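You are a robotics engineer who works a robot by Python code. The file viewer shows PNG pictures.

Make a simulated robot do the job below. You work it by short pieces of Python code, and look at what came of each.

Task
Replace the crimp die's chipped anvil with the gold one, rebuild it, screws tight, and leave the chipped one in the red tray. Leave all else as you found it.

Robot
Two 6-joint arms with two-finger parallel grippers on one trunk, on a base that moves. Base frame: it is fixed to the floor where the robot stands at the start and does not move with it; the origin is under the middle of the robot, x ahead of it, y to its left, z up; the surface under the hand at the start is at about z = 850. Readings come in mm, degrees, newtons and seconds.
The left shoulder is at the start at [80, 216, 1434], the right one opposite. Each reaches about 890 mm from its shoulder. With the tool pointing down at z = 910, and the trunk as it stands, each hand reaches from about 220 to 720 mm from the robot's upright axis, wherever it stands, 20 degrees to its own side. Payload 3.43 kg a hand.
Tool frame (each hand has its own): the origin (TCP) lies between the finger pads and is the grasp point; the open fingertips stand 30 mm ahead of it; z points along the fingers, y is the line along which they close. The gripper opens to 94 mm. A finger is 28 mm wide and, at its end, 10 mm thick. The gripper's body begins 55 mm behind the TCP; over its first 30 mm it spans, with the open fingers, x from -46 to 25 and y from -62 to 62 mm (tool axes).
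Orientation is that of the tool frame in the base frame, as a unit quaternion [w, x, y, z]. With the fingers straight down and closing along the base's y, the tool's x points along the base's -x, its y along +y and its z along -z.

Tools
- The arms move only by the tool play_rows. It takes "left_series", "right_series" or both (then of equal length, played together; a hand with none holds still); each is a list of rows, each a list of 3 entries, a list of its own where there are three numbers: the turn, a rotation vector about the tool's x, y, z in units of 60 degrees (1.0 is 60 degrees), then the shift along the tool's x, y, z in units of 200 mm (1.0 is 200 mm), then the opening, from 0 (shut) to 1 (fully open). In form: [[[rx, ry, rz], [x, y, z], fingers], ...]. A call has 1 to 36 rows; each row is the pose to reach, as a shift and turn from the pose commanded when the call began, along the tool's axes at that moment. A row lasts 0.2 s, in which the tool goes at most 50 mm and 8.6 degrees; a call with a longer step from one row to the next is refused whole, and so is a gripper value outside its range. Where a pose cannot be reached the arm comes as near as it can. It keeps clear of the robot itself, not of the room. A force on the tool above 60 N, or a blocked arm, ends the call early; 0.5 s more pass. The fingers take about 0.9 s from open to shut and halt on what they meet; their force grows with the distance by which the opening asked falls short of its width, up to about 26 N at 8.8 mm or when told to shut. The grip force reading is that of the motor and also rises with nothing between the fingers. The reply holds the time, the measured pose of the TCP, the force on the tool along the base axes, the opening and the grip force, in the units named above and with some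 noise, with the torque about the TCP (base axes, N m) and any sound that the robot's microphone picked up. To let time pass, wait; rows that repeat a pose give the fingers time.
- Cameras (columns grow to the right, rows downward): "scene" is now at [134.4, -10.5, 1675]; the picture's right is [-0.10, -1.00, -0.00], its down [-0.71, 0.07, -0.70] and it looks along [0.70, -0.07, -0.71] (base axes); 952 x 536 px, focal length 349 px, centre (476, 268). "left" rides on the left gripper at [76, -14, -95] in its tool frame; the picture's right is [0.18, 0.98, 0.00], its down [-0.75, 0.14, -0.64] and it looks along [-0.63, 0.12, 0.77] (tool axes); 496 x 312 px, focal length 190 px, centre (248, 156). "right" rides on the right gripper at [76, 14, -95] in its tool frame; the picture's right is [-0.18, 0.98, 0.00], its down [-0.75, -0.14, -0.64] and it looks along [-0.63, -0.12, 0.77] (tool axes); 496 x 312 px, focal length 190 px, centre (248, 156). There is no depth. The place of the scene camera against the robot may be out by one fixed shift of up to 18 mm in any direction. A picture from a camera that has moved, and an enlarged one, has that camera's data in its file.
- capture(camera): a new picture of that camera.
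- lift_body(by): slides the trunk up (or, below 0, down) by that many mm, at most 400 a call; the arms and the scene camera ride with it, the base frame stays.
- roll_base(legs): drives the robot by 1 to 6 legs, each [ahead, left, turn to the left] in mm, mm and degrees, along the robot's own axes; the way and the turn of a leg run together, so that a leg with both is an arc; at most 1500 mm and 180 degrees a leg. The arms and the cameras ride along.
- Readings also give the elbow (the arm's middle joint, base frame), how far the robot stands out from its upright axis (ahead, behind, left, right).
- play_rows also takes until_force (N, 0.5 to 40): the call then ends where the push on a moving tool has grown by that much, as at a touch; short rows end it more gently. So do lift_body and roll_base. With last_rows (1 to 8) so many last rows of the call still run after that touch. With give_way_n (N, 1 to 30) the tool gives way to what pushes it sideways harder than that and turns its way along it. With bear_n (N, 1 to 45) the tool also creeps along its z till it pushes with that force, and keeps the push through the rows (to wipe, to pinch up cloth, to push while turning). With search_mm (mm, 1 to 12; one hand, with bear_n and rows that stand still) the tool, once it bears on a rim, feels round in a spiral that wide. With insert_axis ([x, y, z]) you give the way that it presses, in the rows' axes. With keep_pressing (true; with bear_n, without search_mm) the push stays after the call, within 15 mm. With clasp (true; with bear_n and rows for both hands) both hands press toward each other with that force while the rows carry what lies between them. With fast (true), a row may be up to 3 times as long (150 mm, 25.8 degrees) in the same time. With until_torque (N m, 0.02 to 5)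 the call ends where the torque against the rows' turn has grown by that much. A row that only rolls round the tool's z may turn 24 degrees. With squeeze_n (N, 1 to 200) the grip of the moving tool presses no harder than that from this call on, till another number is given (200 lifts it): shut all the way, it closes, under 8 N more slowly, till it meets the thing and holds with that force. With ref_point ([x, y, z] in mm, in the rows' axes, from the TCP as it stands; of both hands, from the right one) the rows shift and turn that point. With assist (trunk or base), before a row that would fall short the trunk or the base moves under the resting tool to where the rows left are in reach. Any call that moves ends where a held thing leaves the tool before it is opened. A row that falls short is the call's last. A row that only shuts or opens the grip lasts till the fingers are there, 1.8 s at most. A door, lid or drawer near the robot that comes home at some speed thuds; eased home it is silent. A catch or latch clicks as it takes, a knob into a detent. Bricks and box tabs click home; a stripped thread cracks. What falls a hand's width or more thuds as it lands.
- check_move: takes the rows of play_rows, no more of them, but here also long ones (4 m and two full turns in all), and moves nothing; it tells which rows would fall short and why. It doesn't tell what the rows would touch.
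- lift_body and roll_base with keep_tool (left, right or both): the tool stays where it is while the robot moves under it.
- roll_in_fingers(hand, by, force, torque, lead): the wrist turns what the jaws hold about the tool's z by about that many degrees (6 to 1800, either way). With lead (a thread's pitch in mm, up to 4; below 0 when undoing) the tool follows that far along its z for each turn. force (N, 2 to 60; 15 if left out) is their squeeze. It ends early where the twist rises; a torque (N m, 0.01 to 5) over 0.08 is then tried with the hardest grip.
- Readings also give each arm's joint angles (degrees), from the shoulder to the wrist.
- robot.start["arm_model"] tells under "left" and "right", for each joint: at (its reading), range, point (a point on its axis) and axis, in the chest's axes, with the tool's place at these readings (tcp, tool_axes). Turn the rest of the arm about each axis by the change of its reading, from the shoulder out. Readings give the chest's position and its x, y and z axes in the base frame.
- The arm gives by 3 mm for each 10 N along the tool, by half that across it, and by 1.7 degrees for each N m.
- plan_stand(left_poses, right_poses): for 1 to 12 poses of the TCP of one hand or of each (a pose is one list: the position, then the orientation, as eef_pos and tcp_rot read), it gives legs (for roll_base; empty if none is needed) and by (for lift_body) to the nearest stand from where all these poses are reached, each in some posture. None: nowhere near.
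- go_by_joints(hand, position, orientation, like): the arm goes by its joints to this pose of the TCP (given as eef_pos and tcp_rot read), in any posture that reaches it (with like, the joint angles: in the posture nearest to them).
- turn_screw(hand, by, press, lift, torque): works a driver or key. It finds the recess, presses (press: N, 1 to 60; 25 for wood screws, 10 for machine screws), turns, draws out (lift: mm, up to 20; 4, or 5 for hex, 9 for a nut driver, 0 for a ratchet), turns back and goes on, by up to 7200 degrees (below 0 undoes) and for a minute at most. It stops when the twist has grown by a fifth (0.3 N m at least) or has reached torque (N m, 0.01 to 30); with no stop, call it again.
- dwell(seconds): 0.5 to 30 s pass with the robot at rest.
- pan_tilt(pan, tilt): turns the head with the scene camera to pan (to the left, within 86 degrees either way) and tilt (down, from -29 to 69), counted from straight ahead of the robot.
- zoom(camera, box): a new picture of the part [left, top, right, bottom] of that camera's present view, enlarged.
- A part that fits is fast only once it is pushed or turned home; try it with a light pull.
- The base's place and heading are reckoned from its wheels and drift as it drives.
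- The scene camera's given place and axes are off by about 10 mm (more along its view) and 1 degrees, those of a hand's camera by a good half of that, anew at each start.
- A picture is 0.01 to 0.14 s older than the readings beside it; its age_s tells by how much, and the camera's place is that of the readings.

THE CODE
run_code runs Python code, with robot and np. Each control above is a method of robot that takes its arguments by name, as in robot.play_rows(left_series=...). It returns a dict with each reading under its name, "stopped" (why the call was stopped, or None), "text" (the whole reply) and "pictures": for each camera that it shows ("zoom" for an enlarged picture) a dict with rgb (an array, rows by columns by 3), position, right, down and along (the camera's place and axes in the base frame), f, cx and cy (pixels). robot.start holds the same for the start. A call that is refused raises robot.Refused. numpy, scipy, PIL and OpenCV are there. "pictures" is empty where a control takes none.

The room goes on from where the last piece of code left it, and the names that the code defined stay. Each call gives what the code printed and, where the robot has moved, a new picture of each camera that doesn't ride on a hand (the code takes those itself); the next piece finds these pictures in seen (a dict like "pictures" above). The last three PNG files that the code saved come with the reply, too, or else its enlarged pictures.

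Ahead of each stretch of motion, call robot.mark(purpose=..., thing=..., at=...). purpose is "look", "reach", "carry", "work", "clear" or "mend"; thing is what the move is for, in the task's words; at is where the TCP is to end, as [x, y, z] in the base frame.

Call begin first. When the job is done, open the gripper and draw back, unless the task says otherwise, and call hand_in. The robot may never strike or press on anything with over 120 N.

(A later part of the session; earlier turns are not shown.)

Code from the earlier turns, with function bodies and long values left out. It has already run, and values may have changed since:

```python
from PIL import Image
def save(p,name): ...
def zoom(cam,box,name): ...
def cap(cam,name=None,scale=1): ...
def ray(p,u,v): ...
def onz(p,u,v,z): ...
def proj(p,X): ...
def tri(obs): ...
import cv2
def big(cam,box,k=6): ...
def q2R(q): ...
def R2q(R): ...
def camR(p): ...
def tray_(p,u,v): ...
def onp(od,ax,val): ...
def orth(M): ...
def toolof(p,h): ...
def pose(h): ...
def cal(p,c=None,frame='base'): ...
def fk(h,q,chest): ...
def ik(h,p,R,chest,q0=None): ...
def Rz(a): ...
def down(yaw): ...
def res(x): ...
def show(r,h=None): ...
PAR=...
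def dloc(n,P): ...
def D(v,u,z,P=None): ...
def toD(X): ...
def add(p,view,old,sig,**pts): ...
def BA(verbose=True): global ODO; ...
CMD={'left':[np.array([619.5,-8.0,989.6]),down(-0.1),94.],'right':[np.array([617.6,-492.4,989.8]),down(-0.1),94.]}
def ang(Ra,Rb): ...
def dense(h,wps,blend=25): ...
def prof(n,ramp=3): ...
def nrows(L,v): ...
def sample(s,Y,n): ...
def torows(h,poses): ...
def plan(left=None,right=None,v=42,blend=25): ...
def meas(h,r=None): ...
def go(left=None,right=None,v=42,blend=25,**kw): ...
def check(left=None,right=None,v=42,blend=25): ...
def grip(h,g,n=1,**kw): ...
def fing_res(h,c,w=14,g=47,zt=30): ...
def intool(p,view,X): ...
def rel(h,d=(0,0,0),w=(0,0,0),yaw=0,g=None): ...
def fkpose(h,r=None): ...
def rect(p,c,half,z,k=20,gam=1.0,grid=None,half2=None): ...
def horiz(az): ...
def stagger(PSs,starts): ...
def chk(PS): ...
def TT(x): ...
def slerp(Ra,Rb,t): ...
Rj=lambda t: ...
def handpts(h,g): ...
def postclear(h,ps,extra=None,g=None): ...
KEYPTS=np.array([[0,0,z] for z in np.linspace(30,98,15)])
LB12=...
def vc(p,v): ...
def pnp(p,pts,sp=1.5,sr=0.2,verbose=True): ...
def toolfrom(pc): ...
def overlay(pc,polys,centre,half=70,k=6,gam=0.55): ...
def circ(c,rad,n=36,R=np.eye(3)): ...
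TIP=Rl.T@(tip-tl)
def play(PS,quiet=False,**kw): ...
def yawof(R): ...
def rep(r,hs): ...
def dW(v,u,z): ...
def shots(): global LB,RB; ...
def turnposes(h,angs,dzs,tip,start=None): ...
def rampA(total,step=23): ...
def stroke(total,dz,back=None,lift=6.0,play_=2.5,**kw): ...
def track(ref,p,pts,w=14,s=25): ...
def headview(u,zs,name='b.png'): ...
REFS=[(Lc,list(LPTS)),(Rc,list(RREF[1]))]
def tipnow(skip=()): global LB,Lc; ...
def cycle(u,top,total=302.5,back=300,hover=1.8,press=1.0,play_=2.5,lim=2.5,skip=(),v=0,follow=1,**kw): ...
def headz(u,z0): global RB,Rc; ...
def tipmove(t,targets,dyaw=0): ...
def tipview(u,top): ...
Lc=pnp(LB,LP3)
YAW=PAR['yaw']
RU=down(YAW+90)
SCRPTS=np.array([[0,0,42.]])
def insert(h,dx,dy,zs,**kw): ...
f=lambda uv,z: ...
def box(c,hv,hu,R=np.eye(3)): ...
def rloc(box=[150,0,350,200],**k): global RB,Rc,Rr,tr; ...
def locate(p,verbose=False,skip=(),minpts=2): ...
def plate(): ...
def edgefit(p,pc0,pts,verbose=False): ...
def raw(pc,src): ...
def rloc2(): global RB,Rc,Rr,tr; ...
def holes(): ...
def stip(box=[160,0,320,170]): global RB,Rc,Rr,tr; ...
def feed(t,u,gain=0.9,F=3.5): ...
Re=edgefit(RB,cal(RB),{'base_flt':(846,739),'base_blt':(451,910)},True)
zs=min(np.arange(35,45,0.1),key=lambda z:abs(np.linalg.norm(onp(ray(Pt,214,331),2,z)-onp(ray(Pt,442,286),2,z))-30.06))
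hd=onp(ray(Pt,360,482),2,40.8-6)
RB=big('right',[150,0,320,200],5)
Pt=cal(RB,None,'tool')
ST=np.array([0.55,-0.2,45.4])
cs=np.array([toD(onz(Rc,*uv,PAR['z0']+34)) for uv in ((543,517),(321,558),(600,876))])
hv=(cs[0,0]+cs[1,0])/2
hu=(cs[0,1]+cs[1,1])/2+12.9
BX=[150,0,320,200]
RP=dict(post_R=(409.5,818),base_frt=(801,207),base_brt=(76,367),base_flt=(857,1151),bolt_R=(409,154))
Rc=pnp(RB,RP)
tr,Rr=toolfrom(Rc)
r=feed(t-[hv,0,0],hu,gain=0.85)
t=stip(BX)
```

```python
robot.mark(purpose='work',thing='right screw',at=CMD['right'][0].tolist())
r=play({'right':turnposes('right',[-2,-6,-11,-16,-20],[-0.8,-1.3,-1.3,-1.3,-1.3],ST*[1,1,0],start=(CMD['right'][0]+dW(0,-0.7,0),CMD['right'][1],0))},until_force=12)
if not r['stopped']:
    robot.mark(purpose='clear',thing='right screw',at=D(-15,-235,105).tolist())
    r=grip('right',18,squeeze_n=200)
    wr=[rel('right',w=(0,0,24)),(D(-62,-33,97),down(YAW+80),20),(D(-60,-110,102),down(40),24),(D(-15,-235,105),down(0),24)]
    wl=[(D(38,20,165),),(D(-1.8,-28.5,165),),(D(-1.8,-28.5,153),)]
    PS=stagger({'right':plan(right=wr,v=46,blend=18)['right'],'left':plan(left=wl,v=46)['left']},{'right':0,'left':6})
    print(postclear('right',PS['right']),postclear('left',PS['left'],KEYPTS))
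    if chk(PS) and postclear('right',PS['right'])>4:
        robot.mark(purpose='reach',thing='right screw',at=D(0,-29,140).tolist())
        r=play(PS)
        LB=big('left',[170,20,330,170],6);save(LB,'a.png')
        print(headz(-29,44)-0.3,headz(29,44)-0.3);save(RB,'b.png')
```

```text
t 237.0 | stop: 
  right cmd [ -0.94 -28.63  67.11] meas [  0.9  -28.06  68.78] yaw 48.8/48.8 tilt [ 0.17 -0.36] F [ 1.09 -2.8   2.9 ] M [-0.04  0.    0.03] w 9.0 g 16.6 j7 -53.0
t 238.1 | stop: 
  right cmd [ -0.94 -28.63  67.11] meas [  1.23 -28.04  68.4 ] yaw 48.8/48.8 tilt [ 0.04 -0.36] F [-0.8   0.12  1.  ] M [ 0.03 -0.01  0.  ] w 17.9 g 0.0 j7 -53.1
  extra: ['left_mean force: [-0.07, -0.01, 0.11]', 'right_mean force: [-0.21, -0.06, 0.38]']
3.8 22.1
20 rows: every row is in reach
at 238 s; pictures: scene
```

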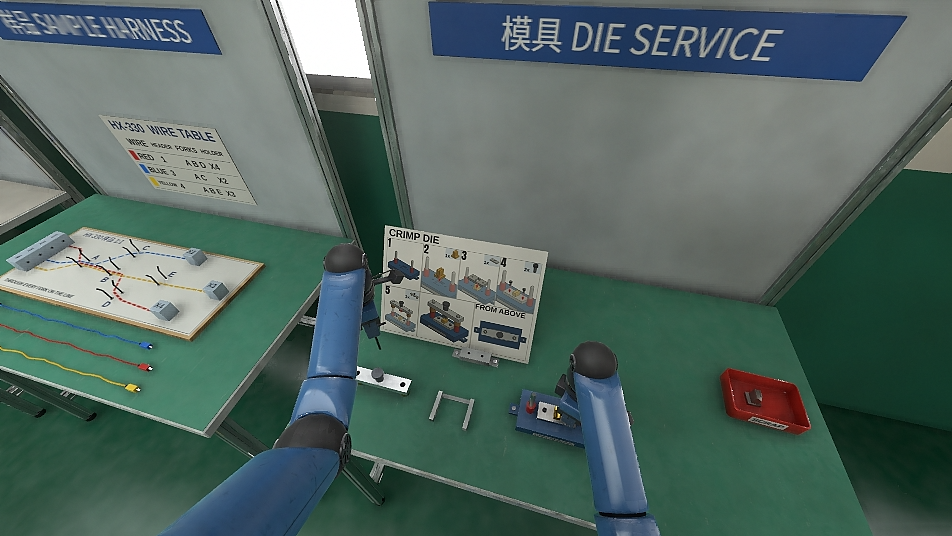

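```python
RBh=big('right',[150,0,360,200],5);save(RBh,'c.png')
wr=[rel('right',w=dW(0,2,24),yaw=6),(D(-62,-25,97),down(YAW+80),20),(D(-60,-110,102),down(40),24),(D(-15,-235,105),down(0),24)]
PS=stagger({'right':plan(right=wr,v=46,blend=18)['right'],'left':plan(left=wl,v=46)['left']},{'right':0,'left':6})
print(postclear('right',[tuple(CMD['right'])]),postclear('right',PS['right']),postclear('left',PS['left'],KEYPTS))
if chk(PS) and postclear('right',PS['right'])>3.7:
    robot.mark(purpose='reach',thing='right screw',at=D(0,-29,140).tolist())
    r=play(PS)
    LB=big('left',[170,20,330,170],6);save(LB,'a.png')
    print(headz(-29,44)-0.3,headz(29,44)-0.3);save(RB,'b.png')
```

```text
5.4 5.6 22.1
20 rows: every row is in reach
t 242.5 | stop: 
  right cmd [ -15. -235.  105.] meas [ -13.33 -235.58  107.05] yaw -0.0/0.0 tilt [-0.19 -0.02] F [-0.71 -0.38 -0.6 ] M [0.03 0.   0.  ] w 23.8 g 0.0 j7 -40.5
  left cmd [ -1.8 -28.5 153. ] meas [  2.96 -29.81 150.58] yaw 108.3/108.7 tilt [0.1 0. ] F [ 0.25 -0.65  0.6 ] M [-0.04 -0.01  0.01] w 4.5 g 25.5 j7 162.5
43.60000000000004 42.20000000000002
at 243 s; pictures: scene, c.png, a.png, b.png
```

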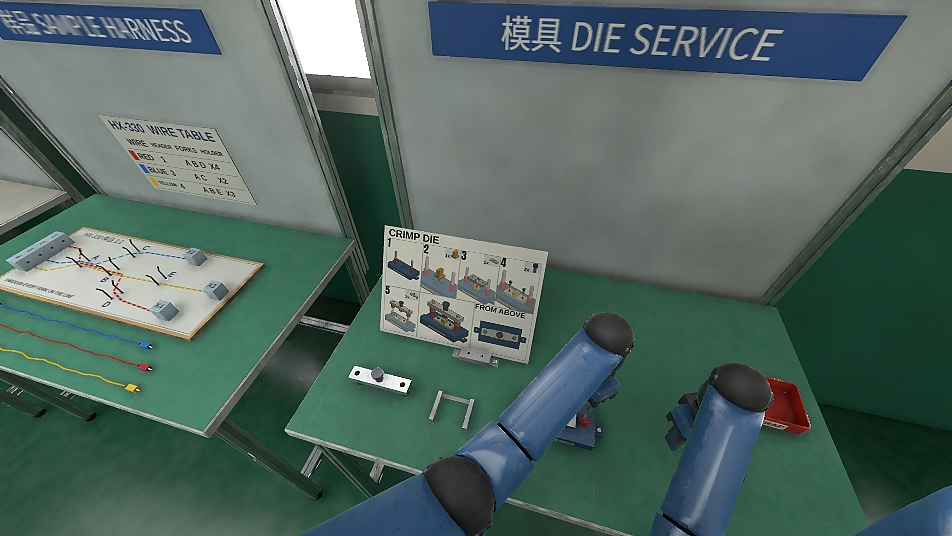

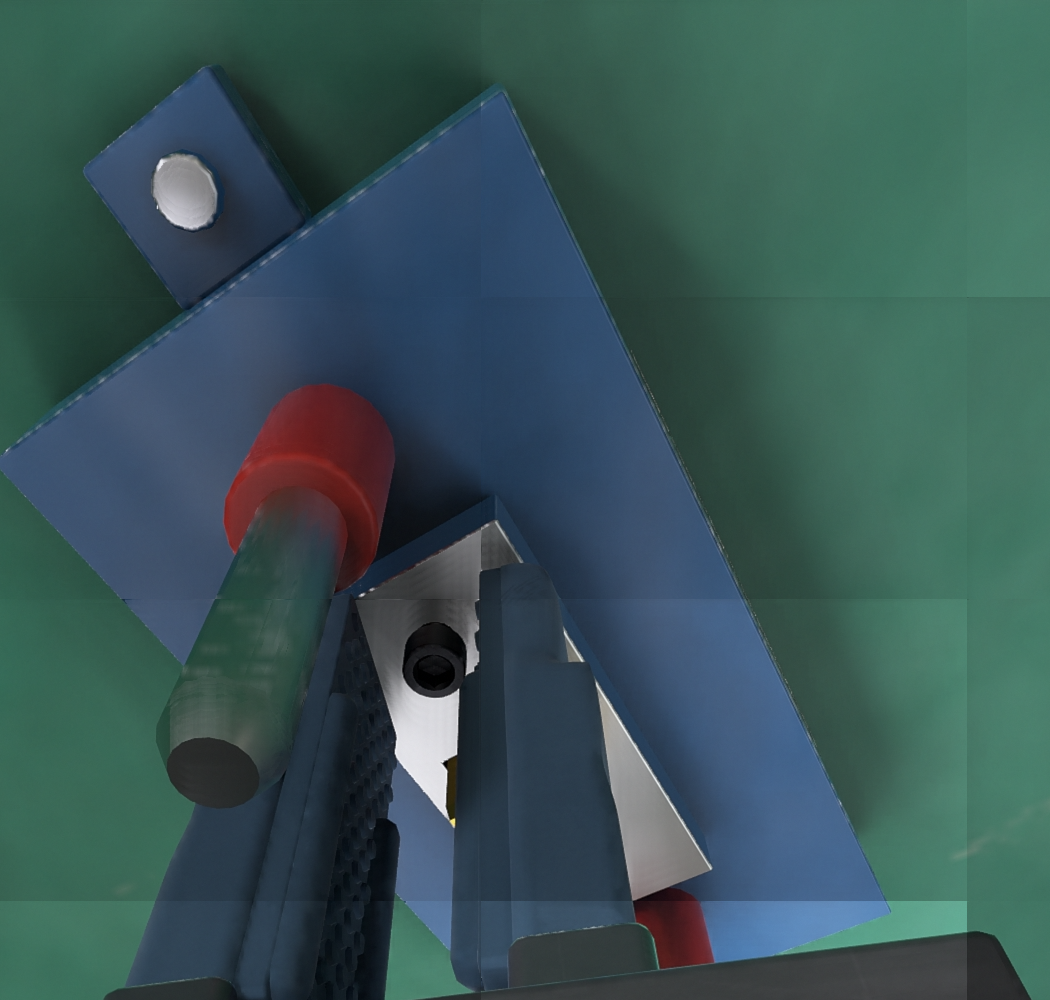

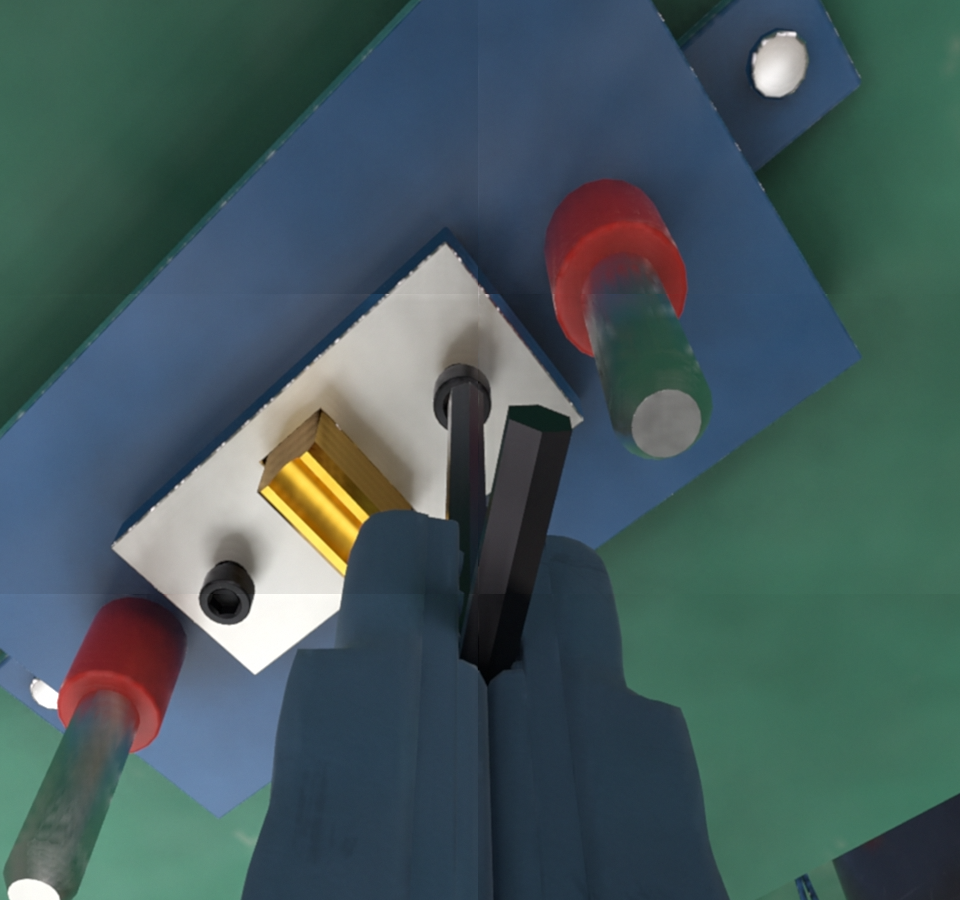

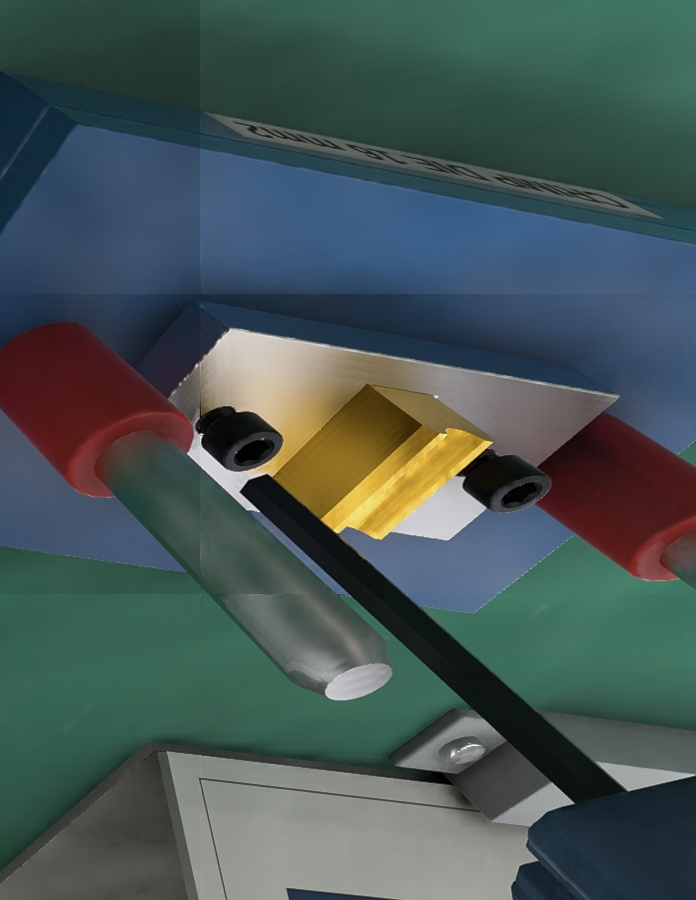

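```python
t=tipnow();print(t,Lc['found'])
Rh=pnp(RBh,dict(post_R=(213,772),base_frt=(505,92),base_flt=(891,911),bolt_R=(185,193)))
def hexv(p,u,z=43.5): 
    im=rect(p,(0,u),6,z,40).astype(np.float32);g=im.mean(2);g=np.clip((g-2)/55,0,1)**0.7;return np.repeat((g*255).astype(np.uint8)[...,None],3,2)
Image.fromarray(np.vstack([np.hstack([hexv(Lc,29),hexv(Re,29),hexv(Rc,29)]),np.hstack([hexv(Lc,-29),hexv(Rh,-29),hexv(Rc,-29)])])).save('a.png')
tipview(-29,43.8)
```

```text
[  2.31 -31.75  50.83] ['post_R', 'cl_brt', 'cl_blt', 'cl_flt', 'bolt_R', 'base_frt', 'base_flt']
pnp [-0.1   1.37  0.16  0.16 -0.11 -0.04] maxres 2.3
at 243 s; pictures: a.png, b.png
```

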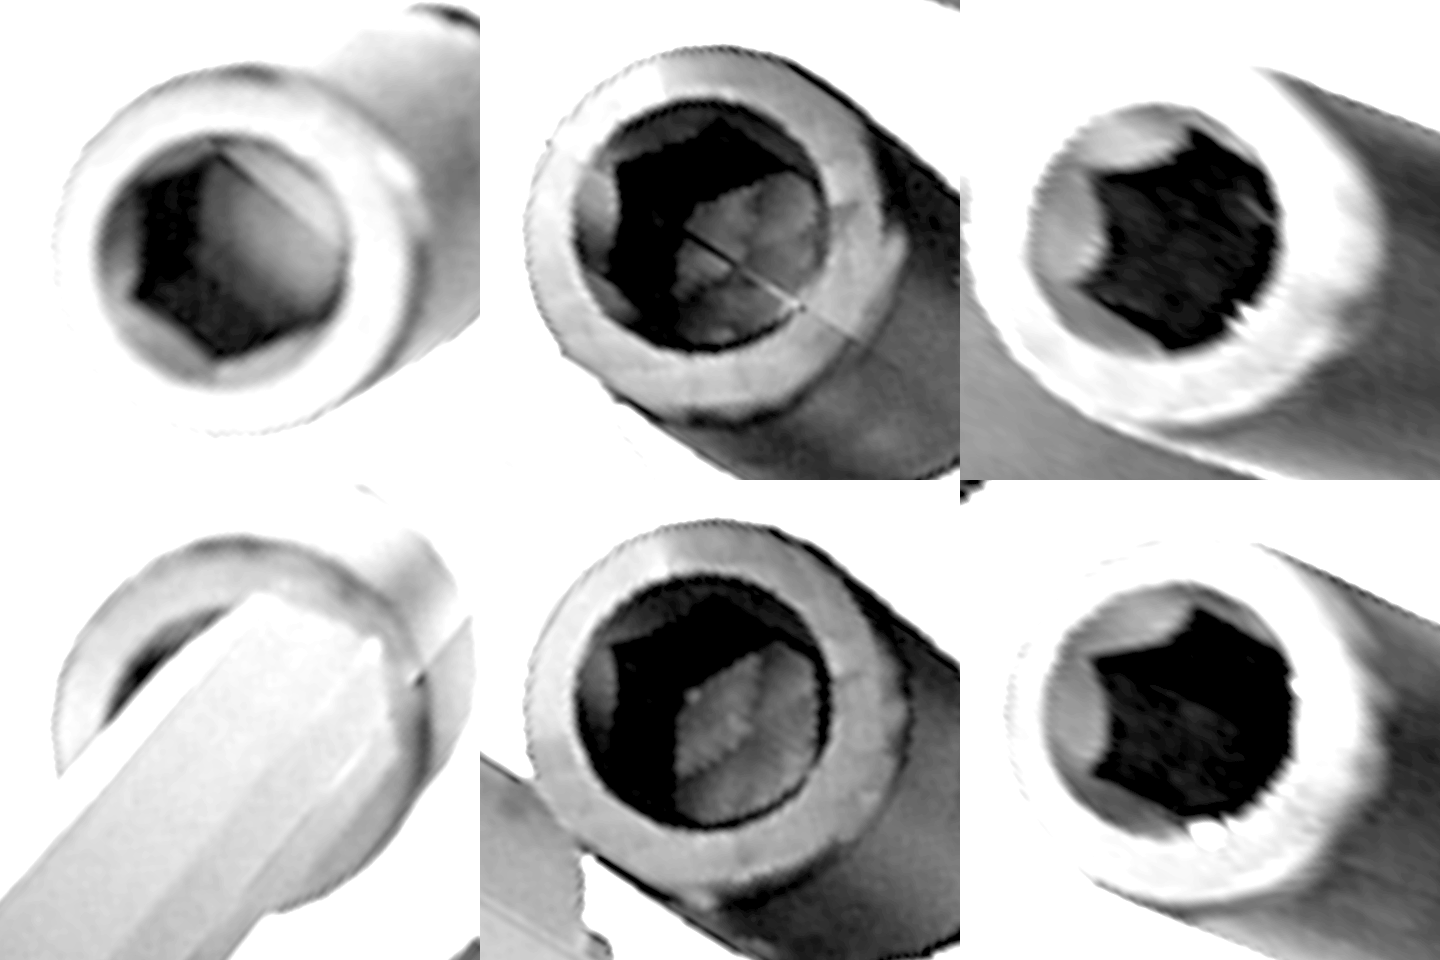

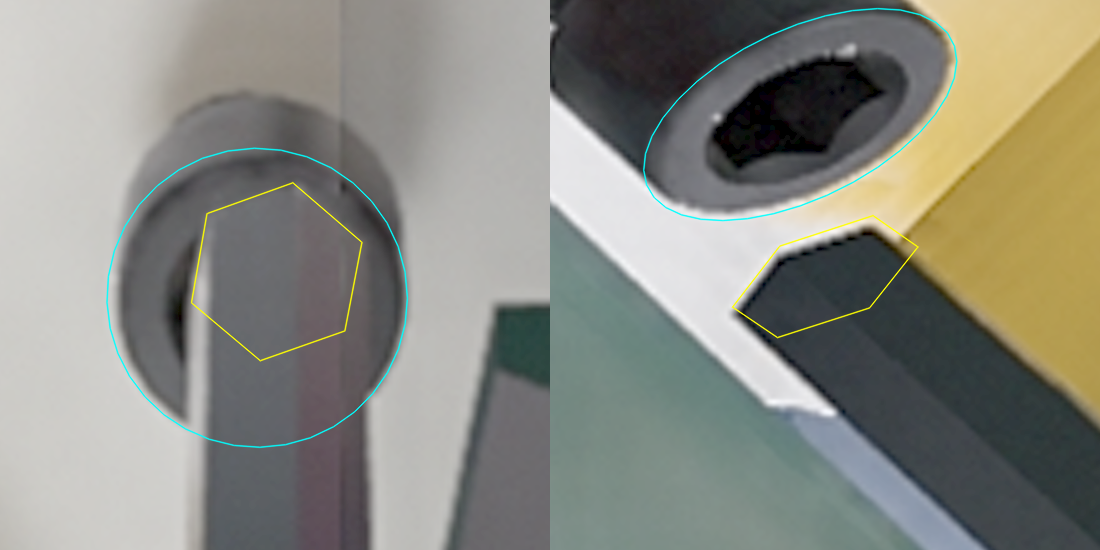

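```python
dy=97.5-yawof(CMD['left'][1])
r=play({'left':tipmove(t,[t+np.array([-1.3,1.4,-4.2])*f for f in (0.5,0.8,0.95,1)],dy)})
t=tipnow();print(t)
def seat(u,top,t,v=0,F=4):
    zs=[z for z in (top+2.2,top+1.4,top+0.7) if z<t[2]+1]+list(np.arange(top,top-6.6,-1.3))
    r=play({'left':tipmove(t,[(v,u,z) for z in zs])},until_force=F);t=tipnow();print('seated tip',t,'depth %.1f'%(top-t[2]));return r,t
if np.hypot(t[0],t[1]+29)<2:
    r,t=seat(-29,43.8,t)
headz(-29,44);tipview(-29,43.8);save(LB,'a.png')
```

```text
t 243.6 | stop: 
  left cmd [ -2.94 -26.99 148.8 ] meas [ -0.14 -28.03 146.79] yaw 97.5/98.1 tilt [-0.02  0.06] F [0.8  0.42 0.2 ] M [ 0.06 -0.01 -0.03] w 4.5 g 26.0 j7 151.6
[ -1.13 -28.4   46.14]
t 245.6 | stop: 
  left cmd [ -1.82 -27.58 139.96] meas [  0.56 -28.31 141.52] yaw 97.5/98.1 tilt [-0.19  0.07] F [-0.57  0.1   2.2 ] M [-0.02  0.12  0.  ] w 4.5 g 25.6 j7 151.6
seated tip [  0.01 -28.74  39.71] depth 4.1
at 246 s; pictures: scene, b.png, a.png
```

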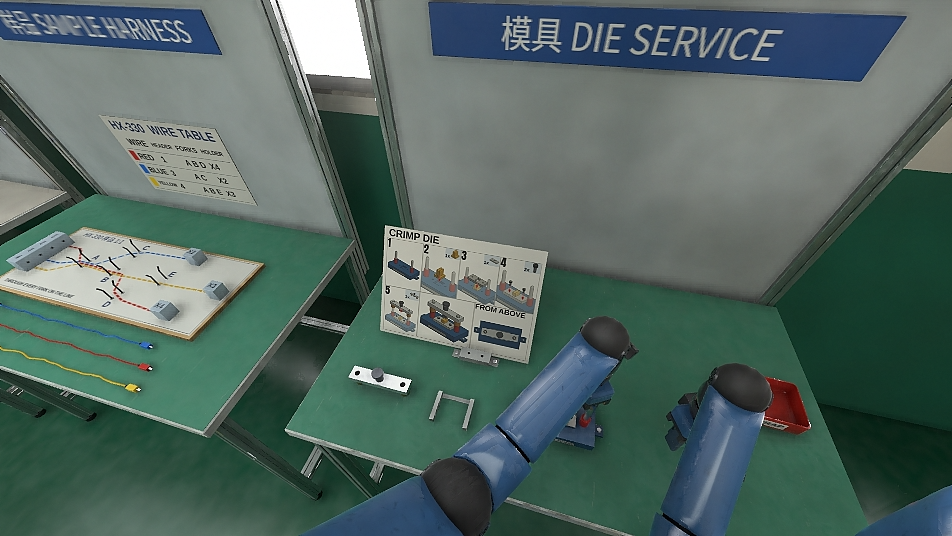

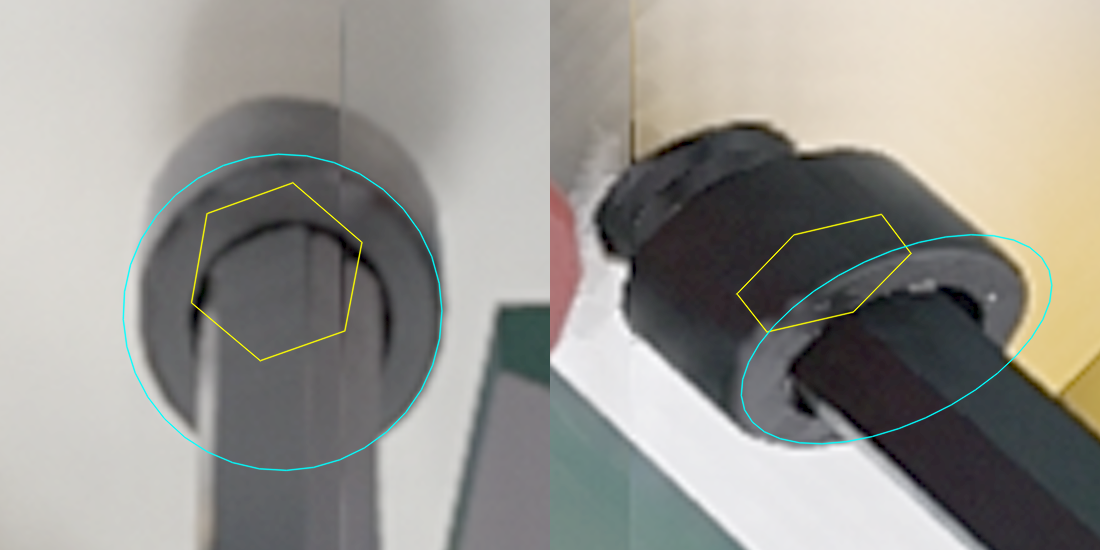

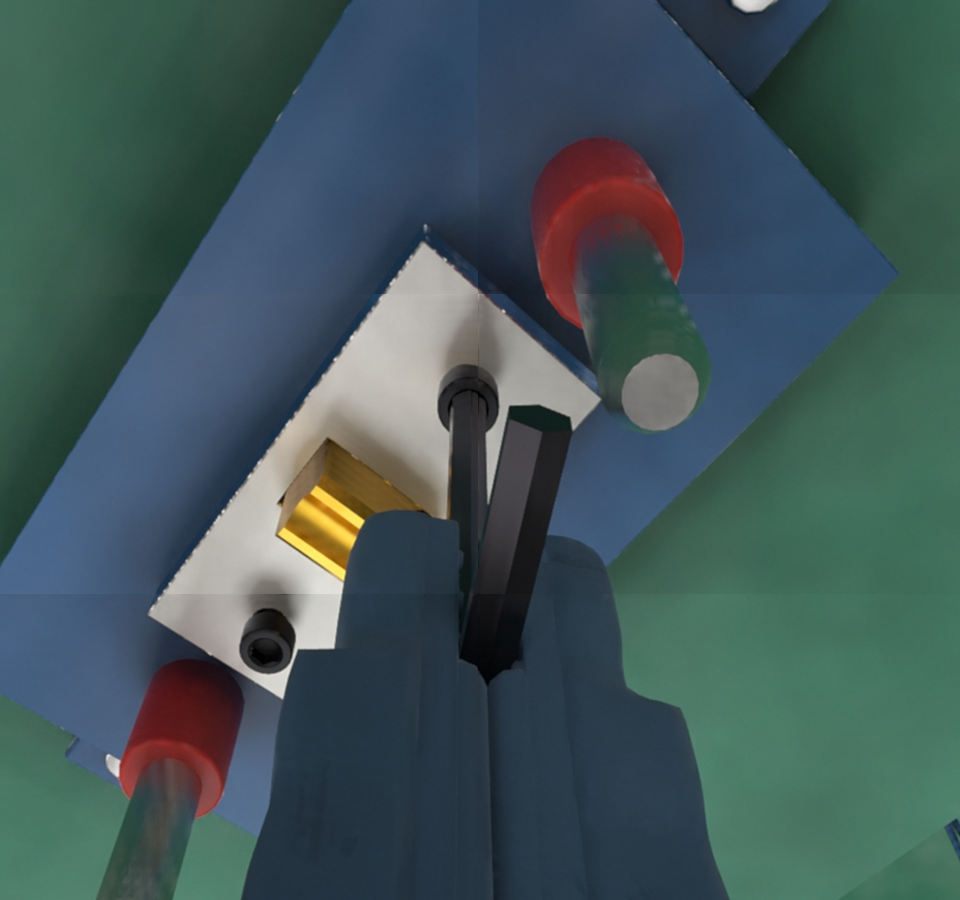

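```python
def drive(total=-302.5,press=1.2,tq=0.15,step=23,shift=(0,0)):
    A=rampA(total,step);Z=[-press+a/360 for a in A]
    return play({'left':turnposes('left',A,Z,TIP,start=(CMD['left'][0]+dW(*shift,0),CMD['left'][1],0))},until_torque=tq)
def rewind(up=8.5,back=300,play_=2.5):
    A=[play_,play_];Z=[4.5,up+0.5]
    if back: B=rampA(back);A+=list(play_+B);Z+=list(np.linspace(up+0.5,up,len(B)))
    return play({'left':turnposes('left',A,Z,TIP)})
robot.mark(purpose='work',thing='right screw',at=CMD['left'][0].tolist())
r=drive(shift=(-0.4,0))
if not r['stopped']:
    r=rewind();t=tipnow();print(t,'head',headz(-29,43.2)-0.3)
save(LB,'a.png')
```

```text
t 249.0 | stop: 
  left cmd [ -2.73 -28.43 137.92] meas [ -0.25 -28.13 138.56] yaw 155.0/155.3 tilt [ 0.04 -0.2 ] F [-2.23 -0.33  4.2 ] M [-0.06  0.15  0.06] w 4.5 g 25.8 j7 -151.1
t 252.8 | stop: 
  left cmd [ -2.22 -27.58 146.42] meas [ -0.47 -27.36 145.62] yaw 97.5/98.0 tilt [-0.14 -0.08] F [-0.27  0.43  0.  ] M [ 0.   -0.03 -0.01] w 4.5 g 26.2 j7 151.6
[ -0.9  -28.1   45.17] head 42.70000000000004
at 253 s; pictures: scene, b.png, a.png
```

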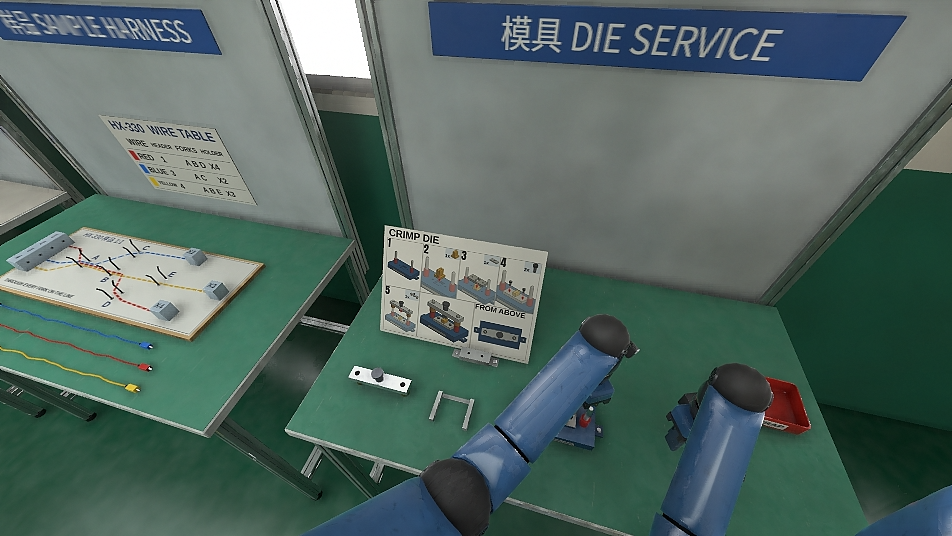

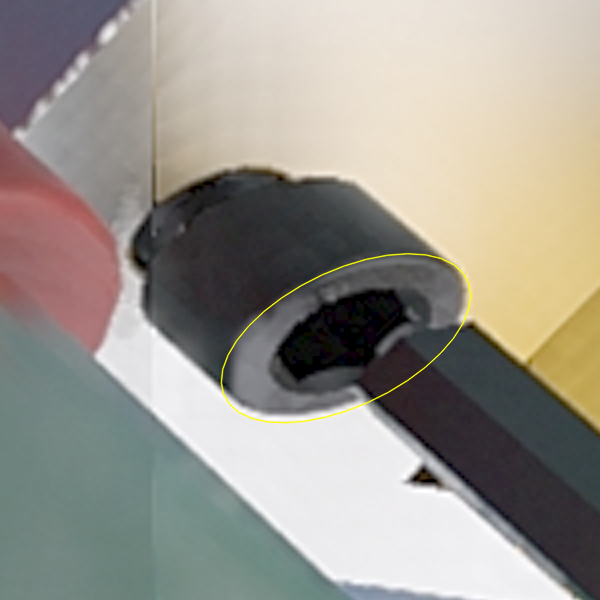

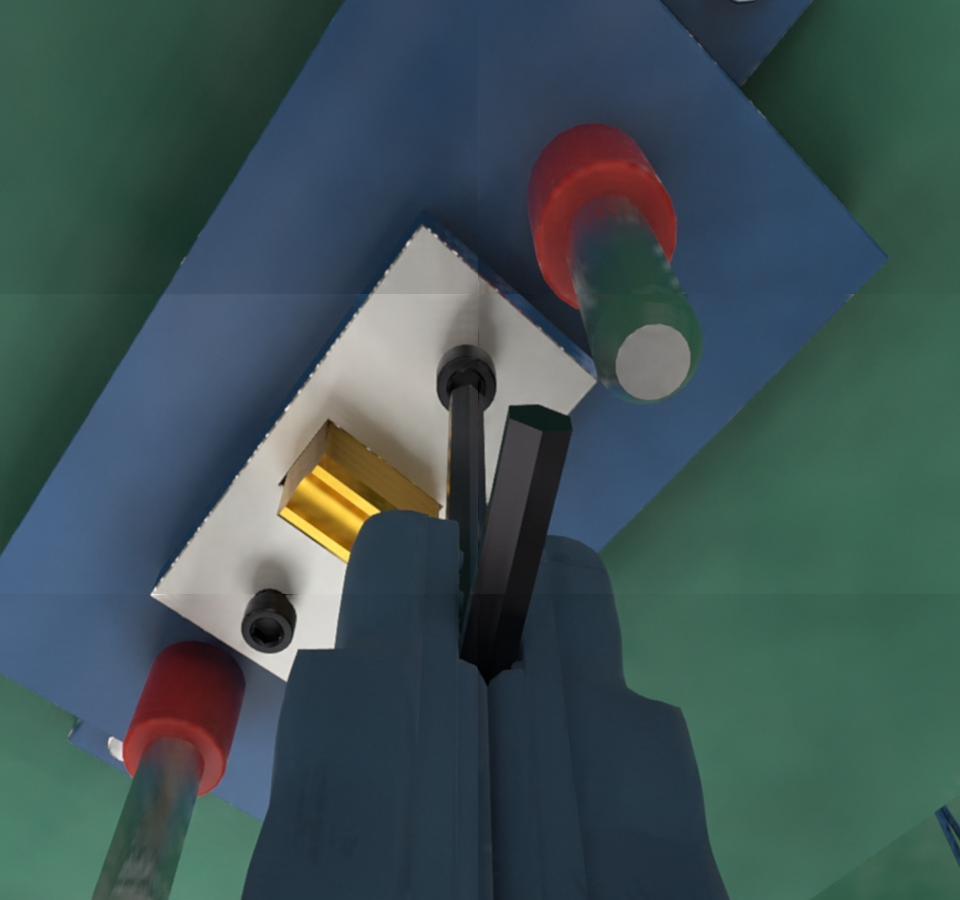

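```python
def tipnow(skip=()):
    global LB,Lc
    LB=big('left',[170,20,330,170],6);L_=locate(LB,skip=skip)
    pts={n:proj(L_,D(*dloc(n,PAR))) for n in L_['found'] if not n.startswith(('cl_','scr'))}
    try:
        L2=locate(LB,skip=('cl_blt','cl_brt','cl_flt','cl_frt','scr_R'),minpts=1);pts={n:proj(L2,D(*dloc(n,PAR))) for n in L2['found']}
        Lc=edgefit(LB,L_,pts);Lc['found']=L2['found']
    except RuntimeError: Lc=L_
    tl,Rl=toolfrom(Lc); return toD(tl+Rl@TIP)
def keytrack():
    """tip's shift in the picture against the calibration picture"""
    A=cv2.cvtColor(LB['rgb'],cv2.COLOR_RGB2GRAY).astype(float);B=cv2.cvtColor(LB12['rgb'],cv2.COLOR_RGB2GRAY).astype(float)
    def mid(I,x0):
        p=I[432:446,x0-35:x0+35].mean(0);d=np.diff(p);return x0-35+(np.argmin(d)+np.argmax(d))/2+1
    return mid(A,466)-120-mid(B,346)
print('key shift px',keytrack());t=tipnow();print(t,Lc['found']);tipview(-29,42.9)
top=42.9
def cycle_in(u,top,total=-302.5,tq=0.15,step=23):
    t=tipnow();print('tip',t);e=np.array([-t[0],u-t[1],0])*0.85;assert np.linalg.norm(e)<2.5
    zs=top-3.6-1.6-t[2];B=rampA(total,step)
    A=[0,0,0,0]+list(B);Z=[min(0,top+1.5-t[2]),min(0,top+0.3-t[2]),top-2-t[2],zs]+list(zs+B/360)
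    return play({'left':turnposes('left',A,Z,TIP,start=(CMD['left'][0]+dW(*e),CMD['left'][1],0))},until_torque=tq)
for i in range(3):
    r=cycle_in(-29,top)
    if r['stopped']: break
    r=rewind();top-=0.833;z=headz(-29,top+0.2)-0.1;print('head %.2f expected %.2f'%(z,top))
    if abs(z-top)>0.4: break
save(LB,'a.png')
```

```text
key shift px -1.0
[ -0.6  -28.06  45.42] ['post_R', 'base_frt']
tip [ -0.58 -28.06  45.41]
t 257.0 | stop: 
  left cmd [ -2.24 -29.23 137.87] meas [  0.54 -29.15 138.93] yaw 155.0/155.1 tilt [-0.45  0.23] F [-0.83  0.21  3.4 ] M [-0.01  0.14 -0.01] w 4.5 g 25.8 j7 -151.3
t 260.8 | stop: 
  left cmd [ -1.73 -28.38 146.37] meas [  0.99 -29.24 146.06] yaw 97.5/98.1 tilt [0.07 0.21] F [-0.5   0.45 -0.9 ] M [-0.01  0.02  0.02] w 4.5 g 26.2 j7 151.7
head 42.07 expected 42.07
tip [  0.85 -29.41  45.11]
t 265.0 | stop: 
  left cmd [ -2.96 -28.88 137.28] meas [ -0.4  -29.44 138.5 ] yaw 155.0/155.2 tilt [-0.    0.23] F [-0.18  0.47  1.6 ] M [-0.02  0.05  0.  ] w 4.5 g 25.6 j7 -151.0
t 268.7 | stop: 
  left cmd [ -2.45 -28.04 145.78] meas [  0.04 -29.61 145.72] yaw 97.5/97.9 tilt [-0.08 -0.07] F [0.8  0.42 0.7 ] M [-0.01 -0.03  0.  ] w 4.5 g 25.6 j7 151.6
head 41.23 expected 41.23
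tip [ -0.27 -30.05  44.78]
t 273.0 | stop: 
  left cmd [ -2.73 -27.99 136.19] meas [  1.46 -28.43 136.99] yaw 155.0/155.1 tilt [-0.05  0.01] F [-0.68 -1.55  3.4 ] M [-0.1   0.03  0.02] w 4.5 g 25.4 j7 -151.3
t 276.8 | stop: 
  left cmd [ -2.22 -27.14 144.69] meas [ -0.16 -26.64 143.92] yaw 97.5/98.0 tilt [0.22 0.19] F [-0.34 -0.24 -0.1 ] M [-0.04 -0.01 -0.02] w 4.5 g 26.1 j7 151.5
head 40.40 expected 40.40
at 277 s; pictures: scene, b.png, a.png
```

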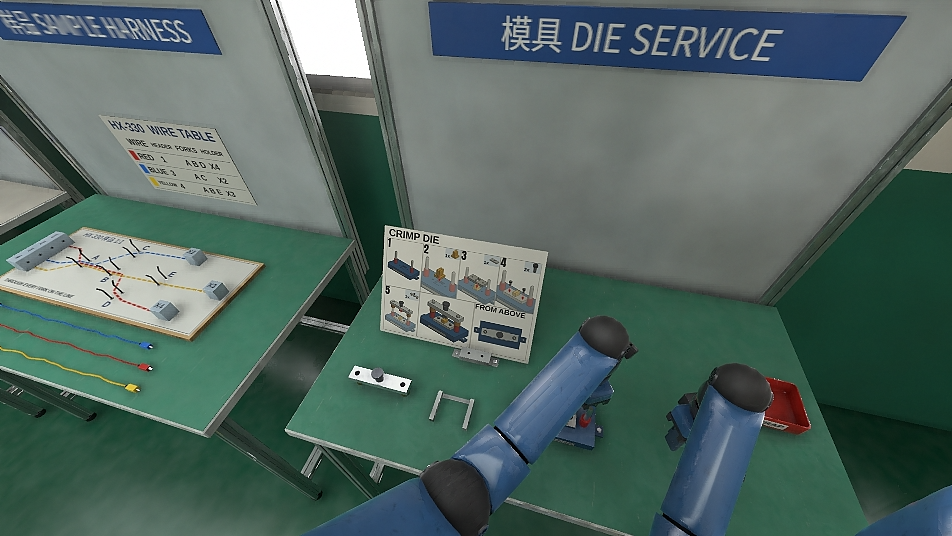

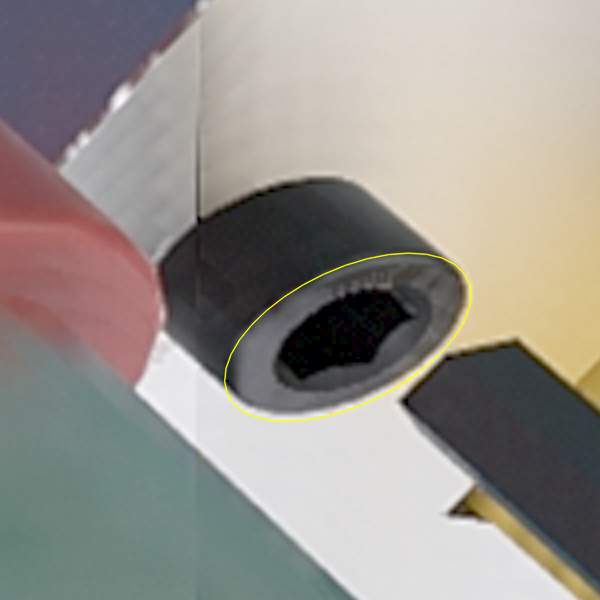

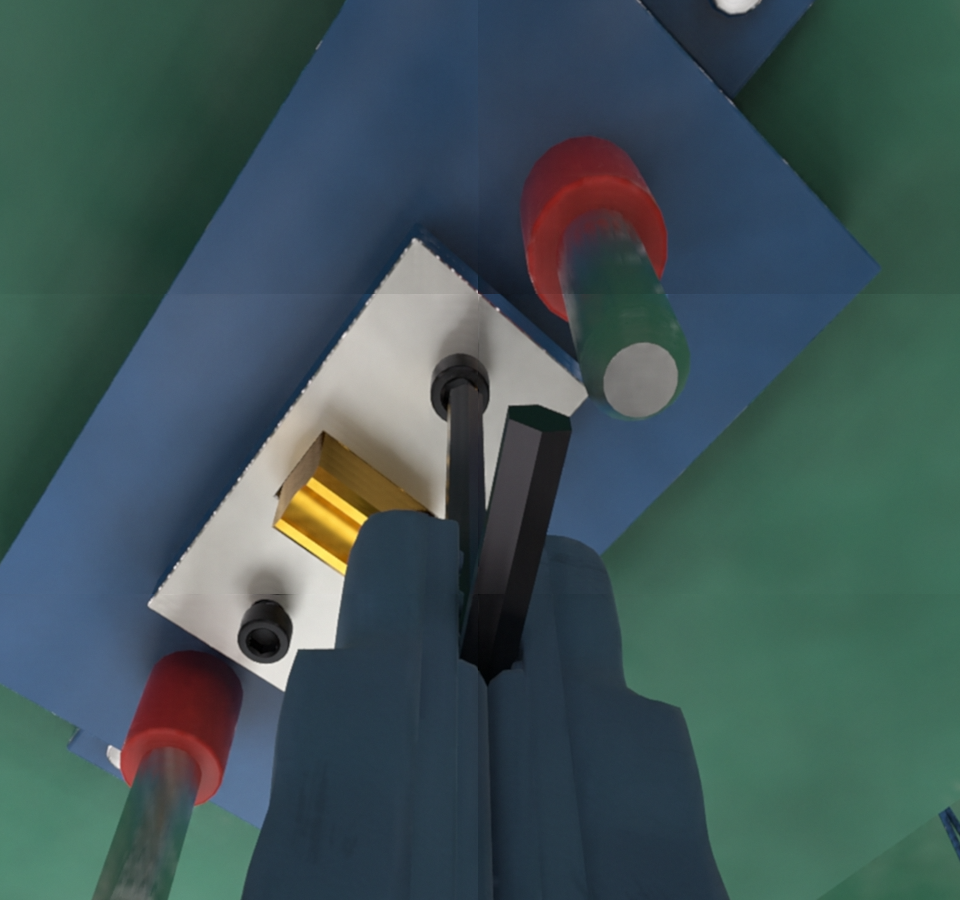

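```python
t=tipnow();print(t)
t[:2]=[t[0]*0.8,-29+(t[1]+29)*0.8]
r,t=seat(-29,40.4,t)
def creep(step,n,tq,press=0):
    A=-step*np.arange(1,n+1);return play({'left':turnposes('left',A,-press+A/360,TIP)},until_torque=tq)
if 40.4-t[2]>2.8:
    r=drive(-70,press=1.0,tq=0.1,step=12)
    if not r['stopped']: r=creep(4,36,0.1)
print(headz(-29,40.2));LB=big('left',[170,20,330,170],6);save(LB,'a.png')
```

```text
[  0.25 -26.38  43.1 ]
t 279.4 | stop: stopped in row 9 (left hand): the force on the tool changed by as much as was asked; the commanded pose now lies on the row's line, as far a
  left cmd [ -2.42 -29.24 135.59] meas [ -0.12 -30.24 136.48] yaw 97.5/97.9 tilt [0.16 0.31] F [-0.35  0.08  0.8 ] M [ 0.01 -0.04 -0.03] w 4.5 g 26.0 j7 151.6
seated tip [  0.2  -29.9   36.37] depth 4.0
t 281.1 | stop: 
  left cmd [ -1.25 -29.34 134.4 ] meas [ -0.07 -29.91 136.05] yaw 27.5/27.9 tilt [ 0.22 -0.04] F [-0.82 -0.1   4.2 ] M [-0.    0.03 -0.01] w 4.5 g 25.6 j7 81.6
t 288.8 | stop: 
  left cmd [ -1.98 -31.16 134.  ] meas [ -0.38 -30.91 136.94] yaw -116.5/-116.2 tilt [-0.06  0.47] F [-0.63  1.9   3.3 ] M [0.2  0.08 0.03] w 4.5 g 25.9 j7 -62.2
39.900000000000034
at 289 s; pictures: scene, b.png, a.png
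```

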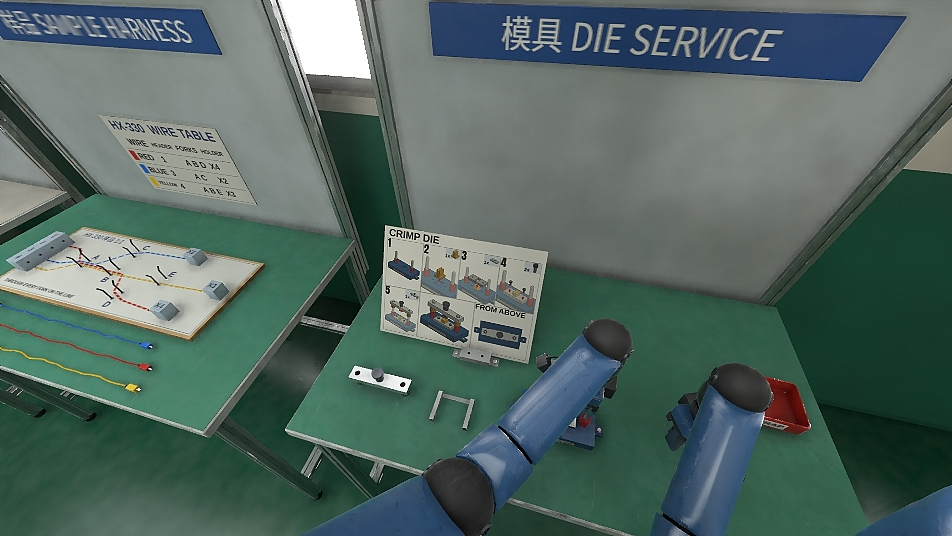

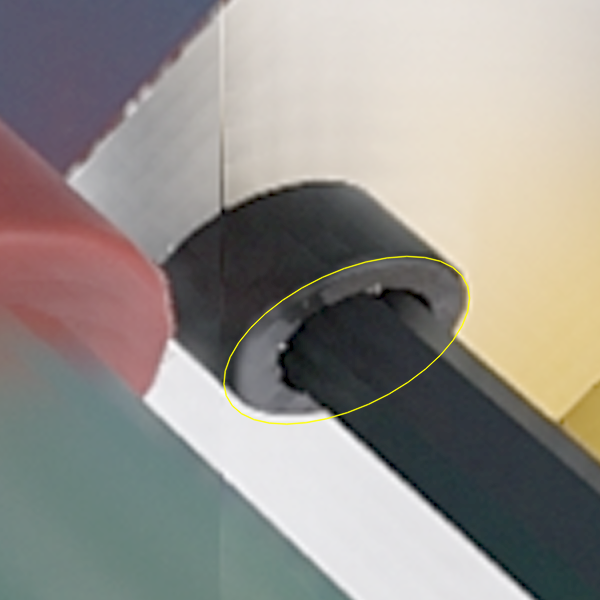

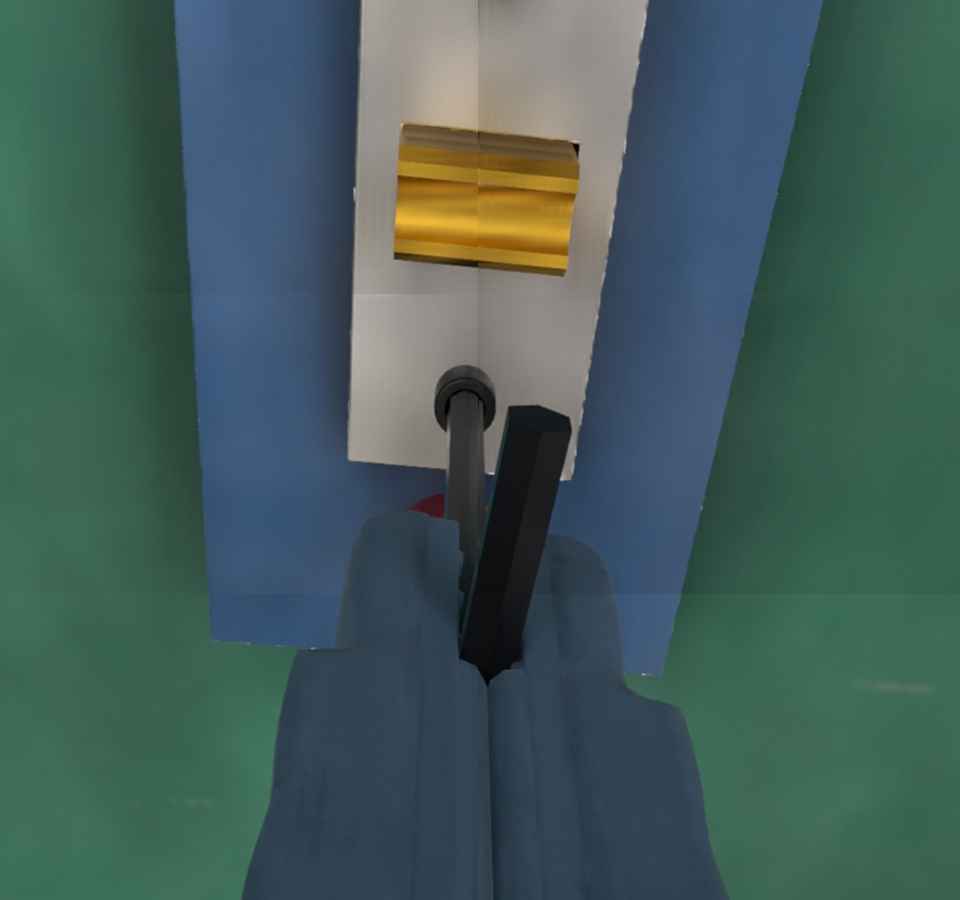

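```python
def creep(step,n,tq,press=0,shift=(0,0)):
    A=-step*np.arange(1,n+1);return play({'left':turnposes('left',A,-press+A/360,TIP,start=(CMD['left'][0]+dW(*shift,0),CMD['left'][1],0))},until_torque=tq)
r=creep(2.5,36,0.1,shift=(-0.3,0.8));print(r['stopped'])
print(headz(-29,40.2));LB=big('left',[170,20,330,170],6);save(LB,'a.png')
```

```text
t 292.4 | stop: stopped in row 12 (left hand): the torque grew by the amount asked; the commanded pose is now the measured one
  left cmd [ -2.76 -30.2  133.92] meas [ -0.27 -30.4  135.86] yaw -144.9/-145.0 tilt [0.14 0.09] F [-0.57  0.64  0.6 ] M [-0.01 -0.03  0.02] w 4.5 g 26.3 j7 -91.2
stopped in row 12 (left hand): the torque grew by the amount asked; the commanded pose is now the measured one
39.900000000000034
at 292 s; pictures: scene, b.png, a.png
```

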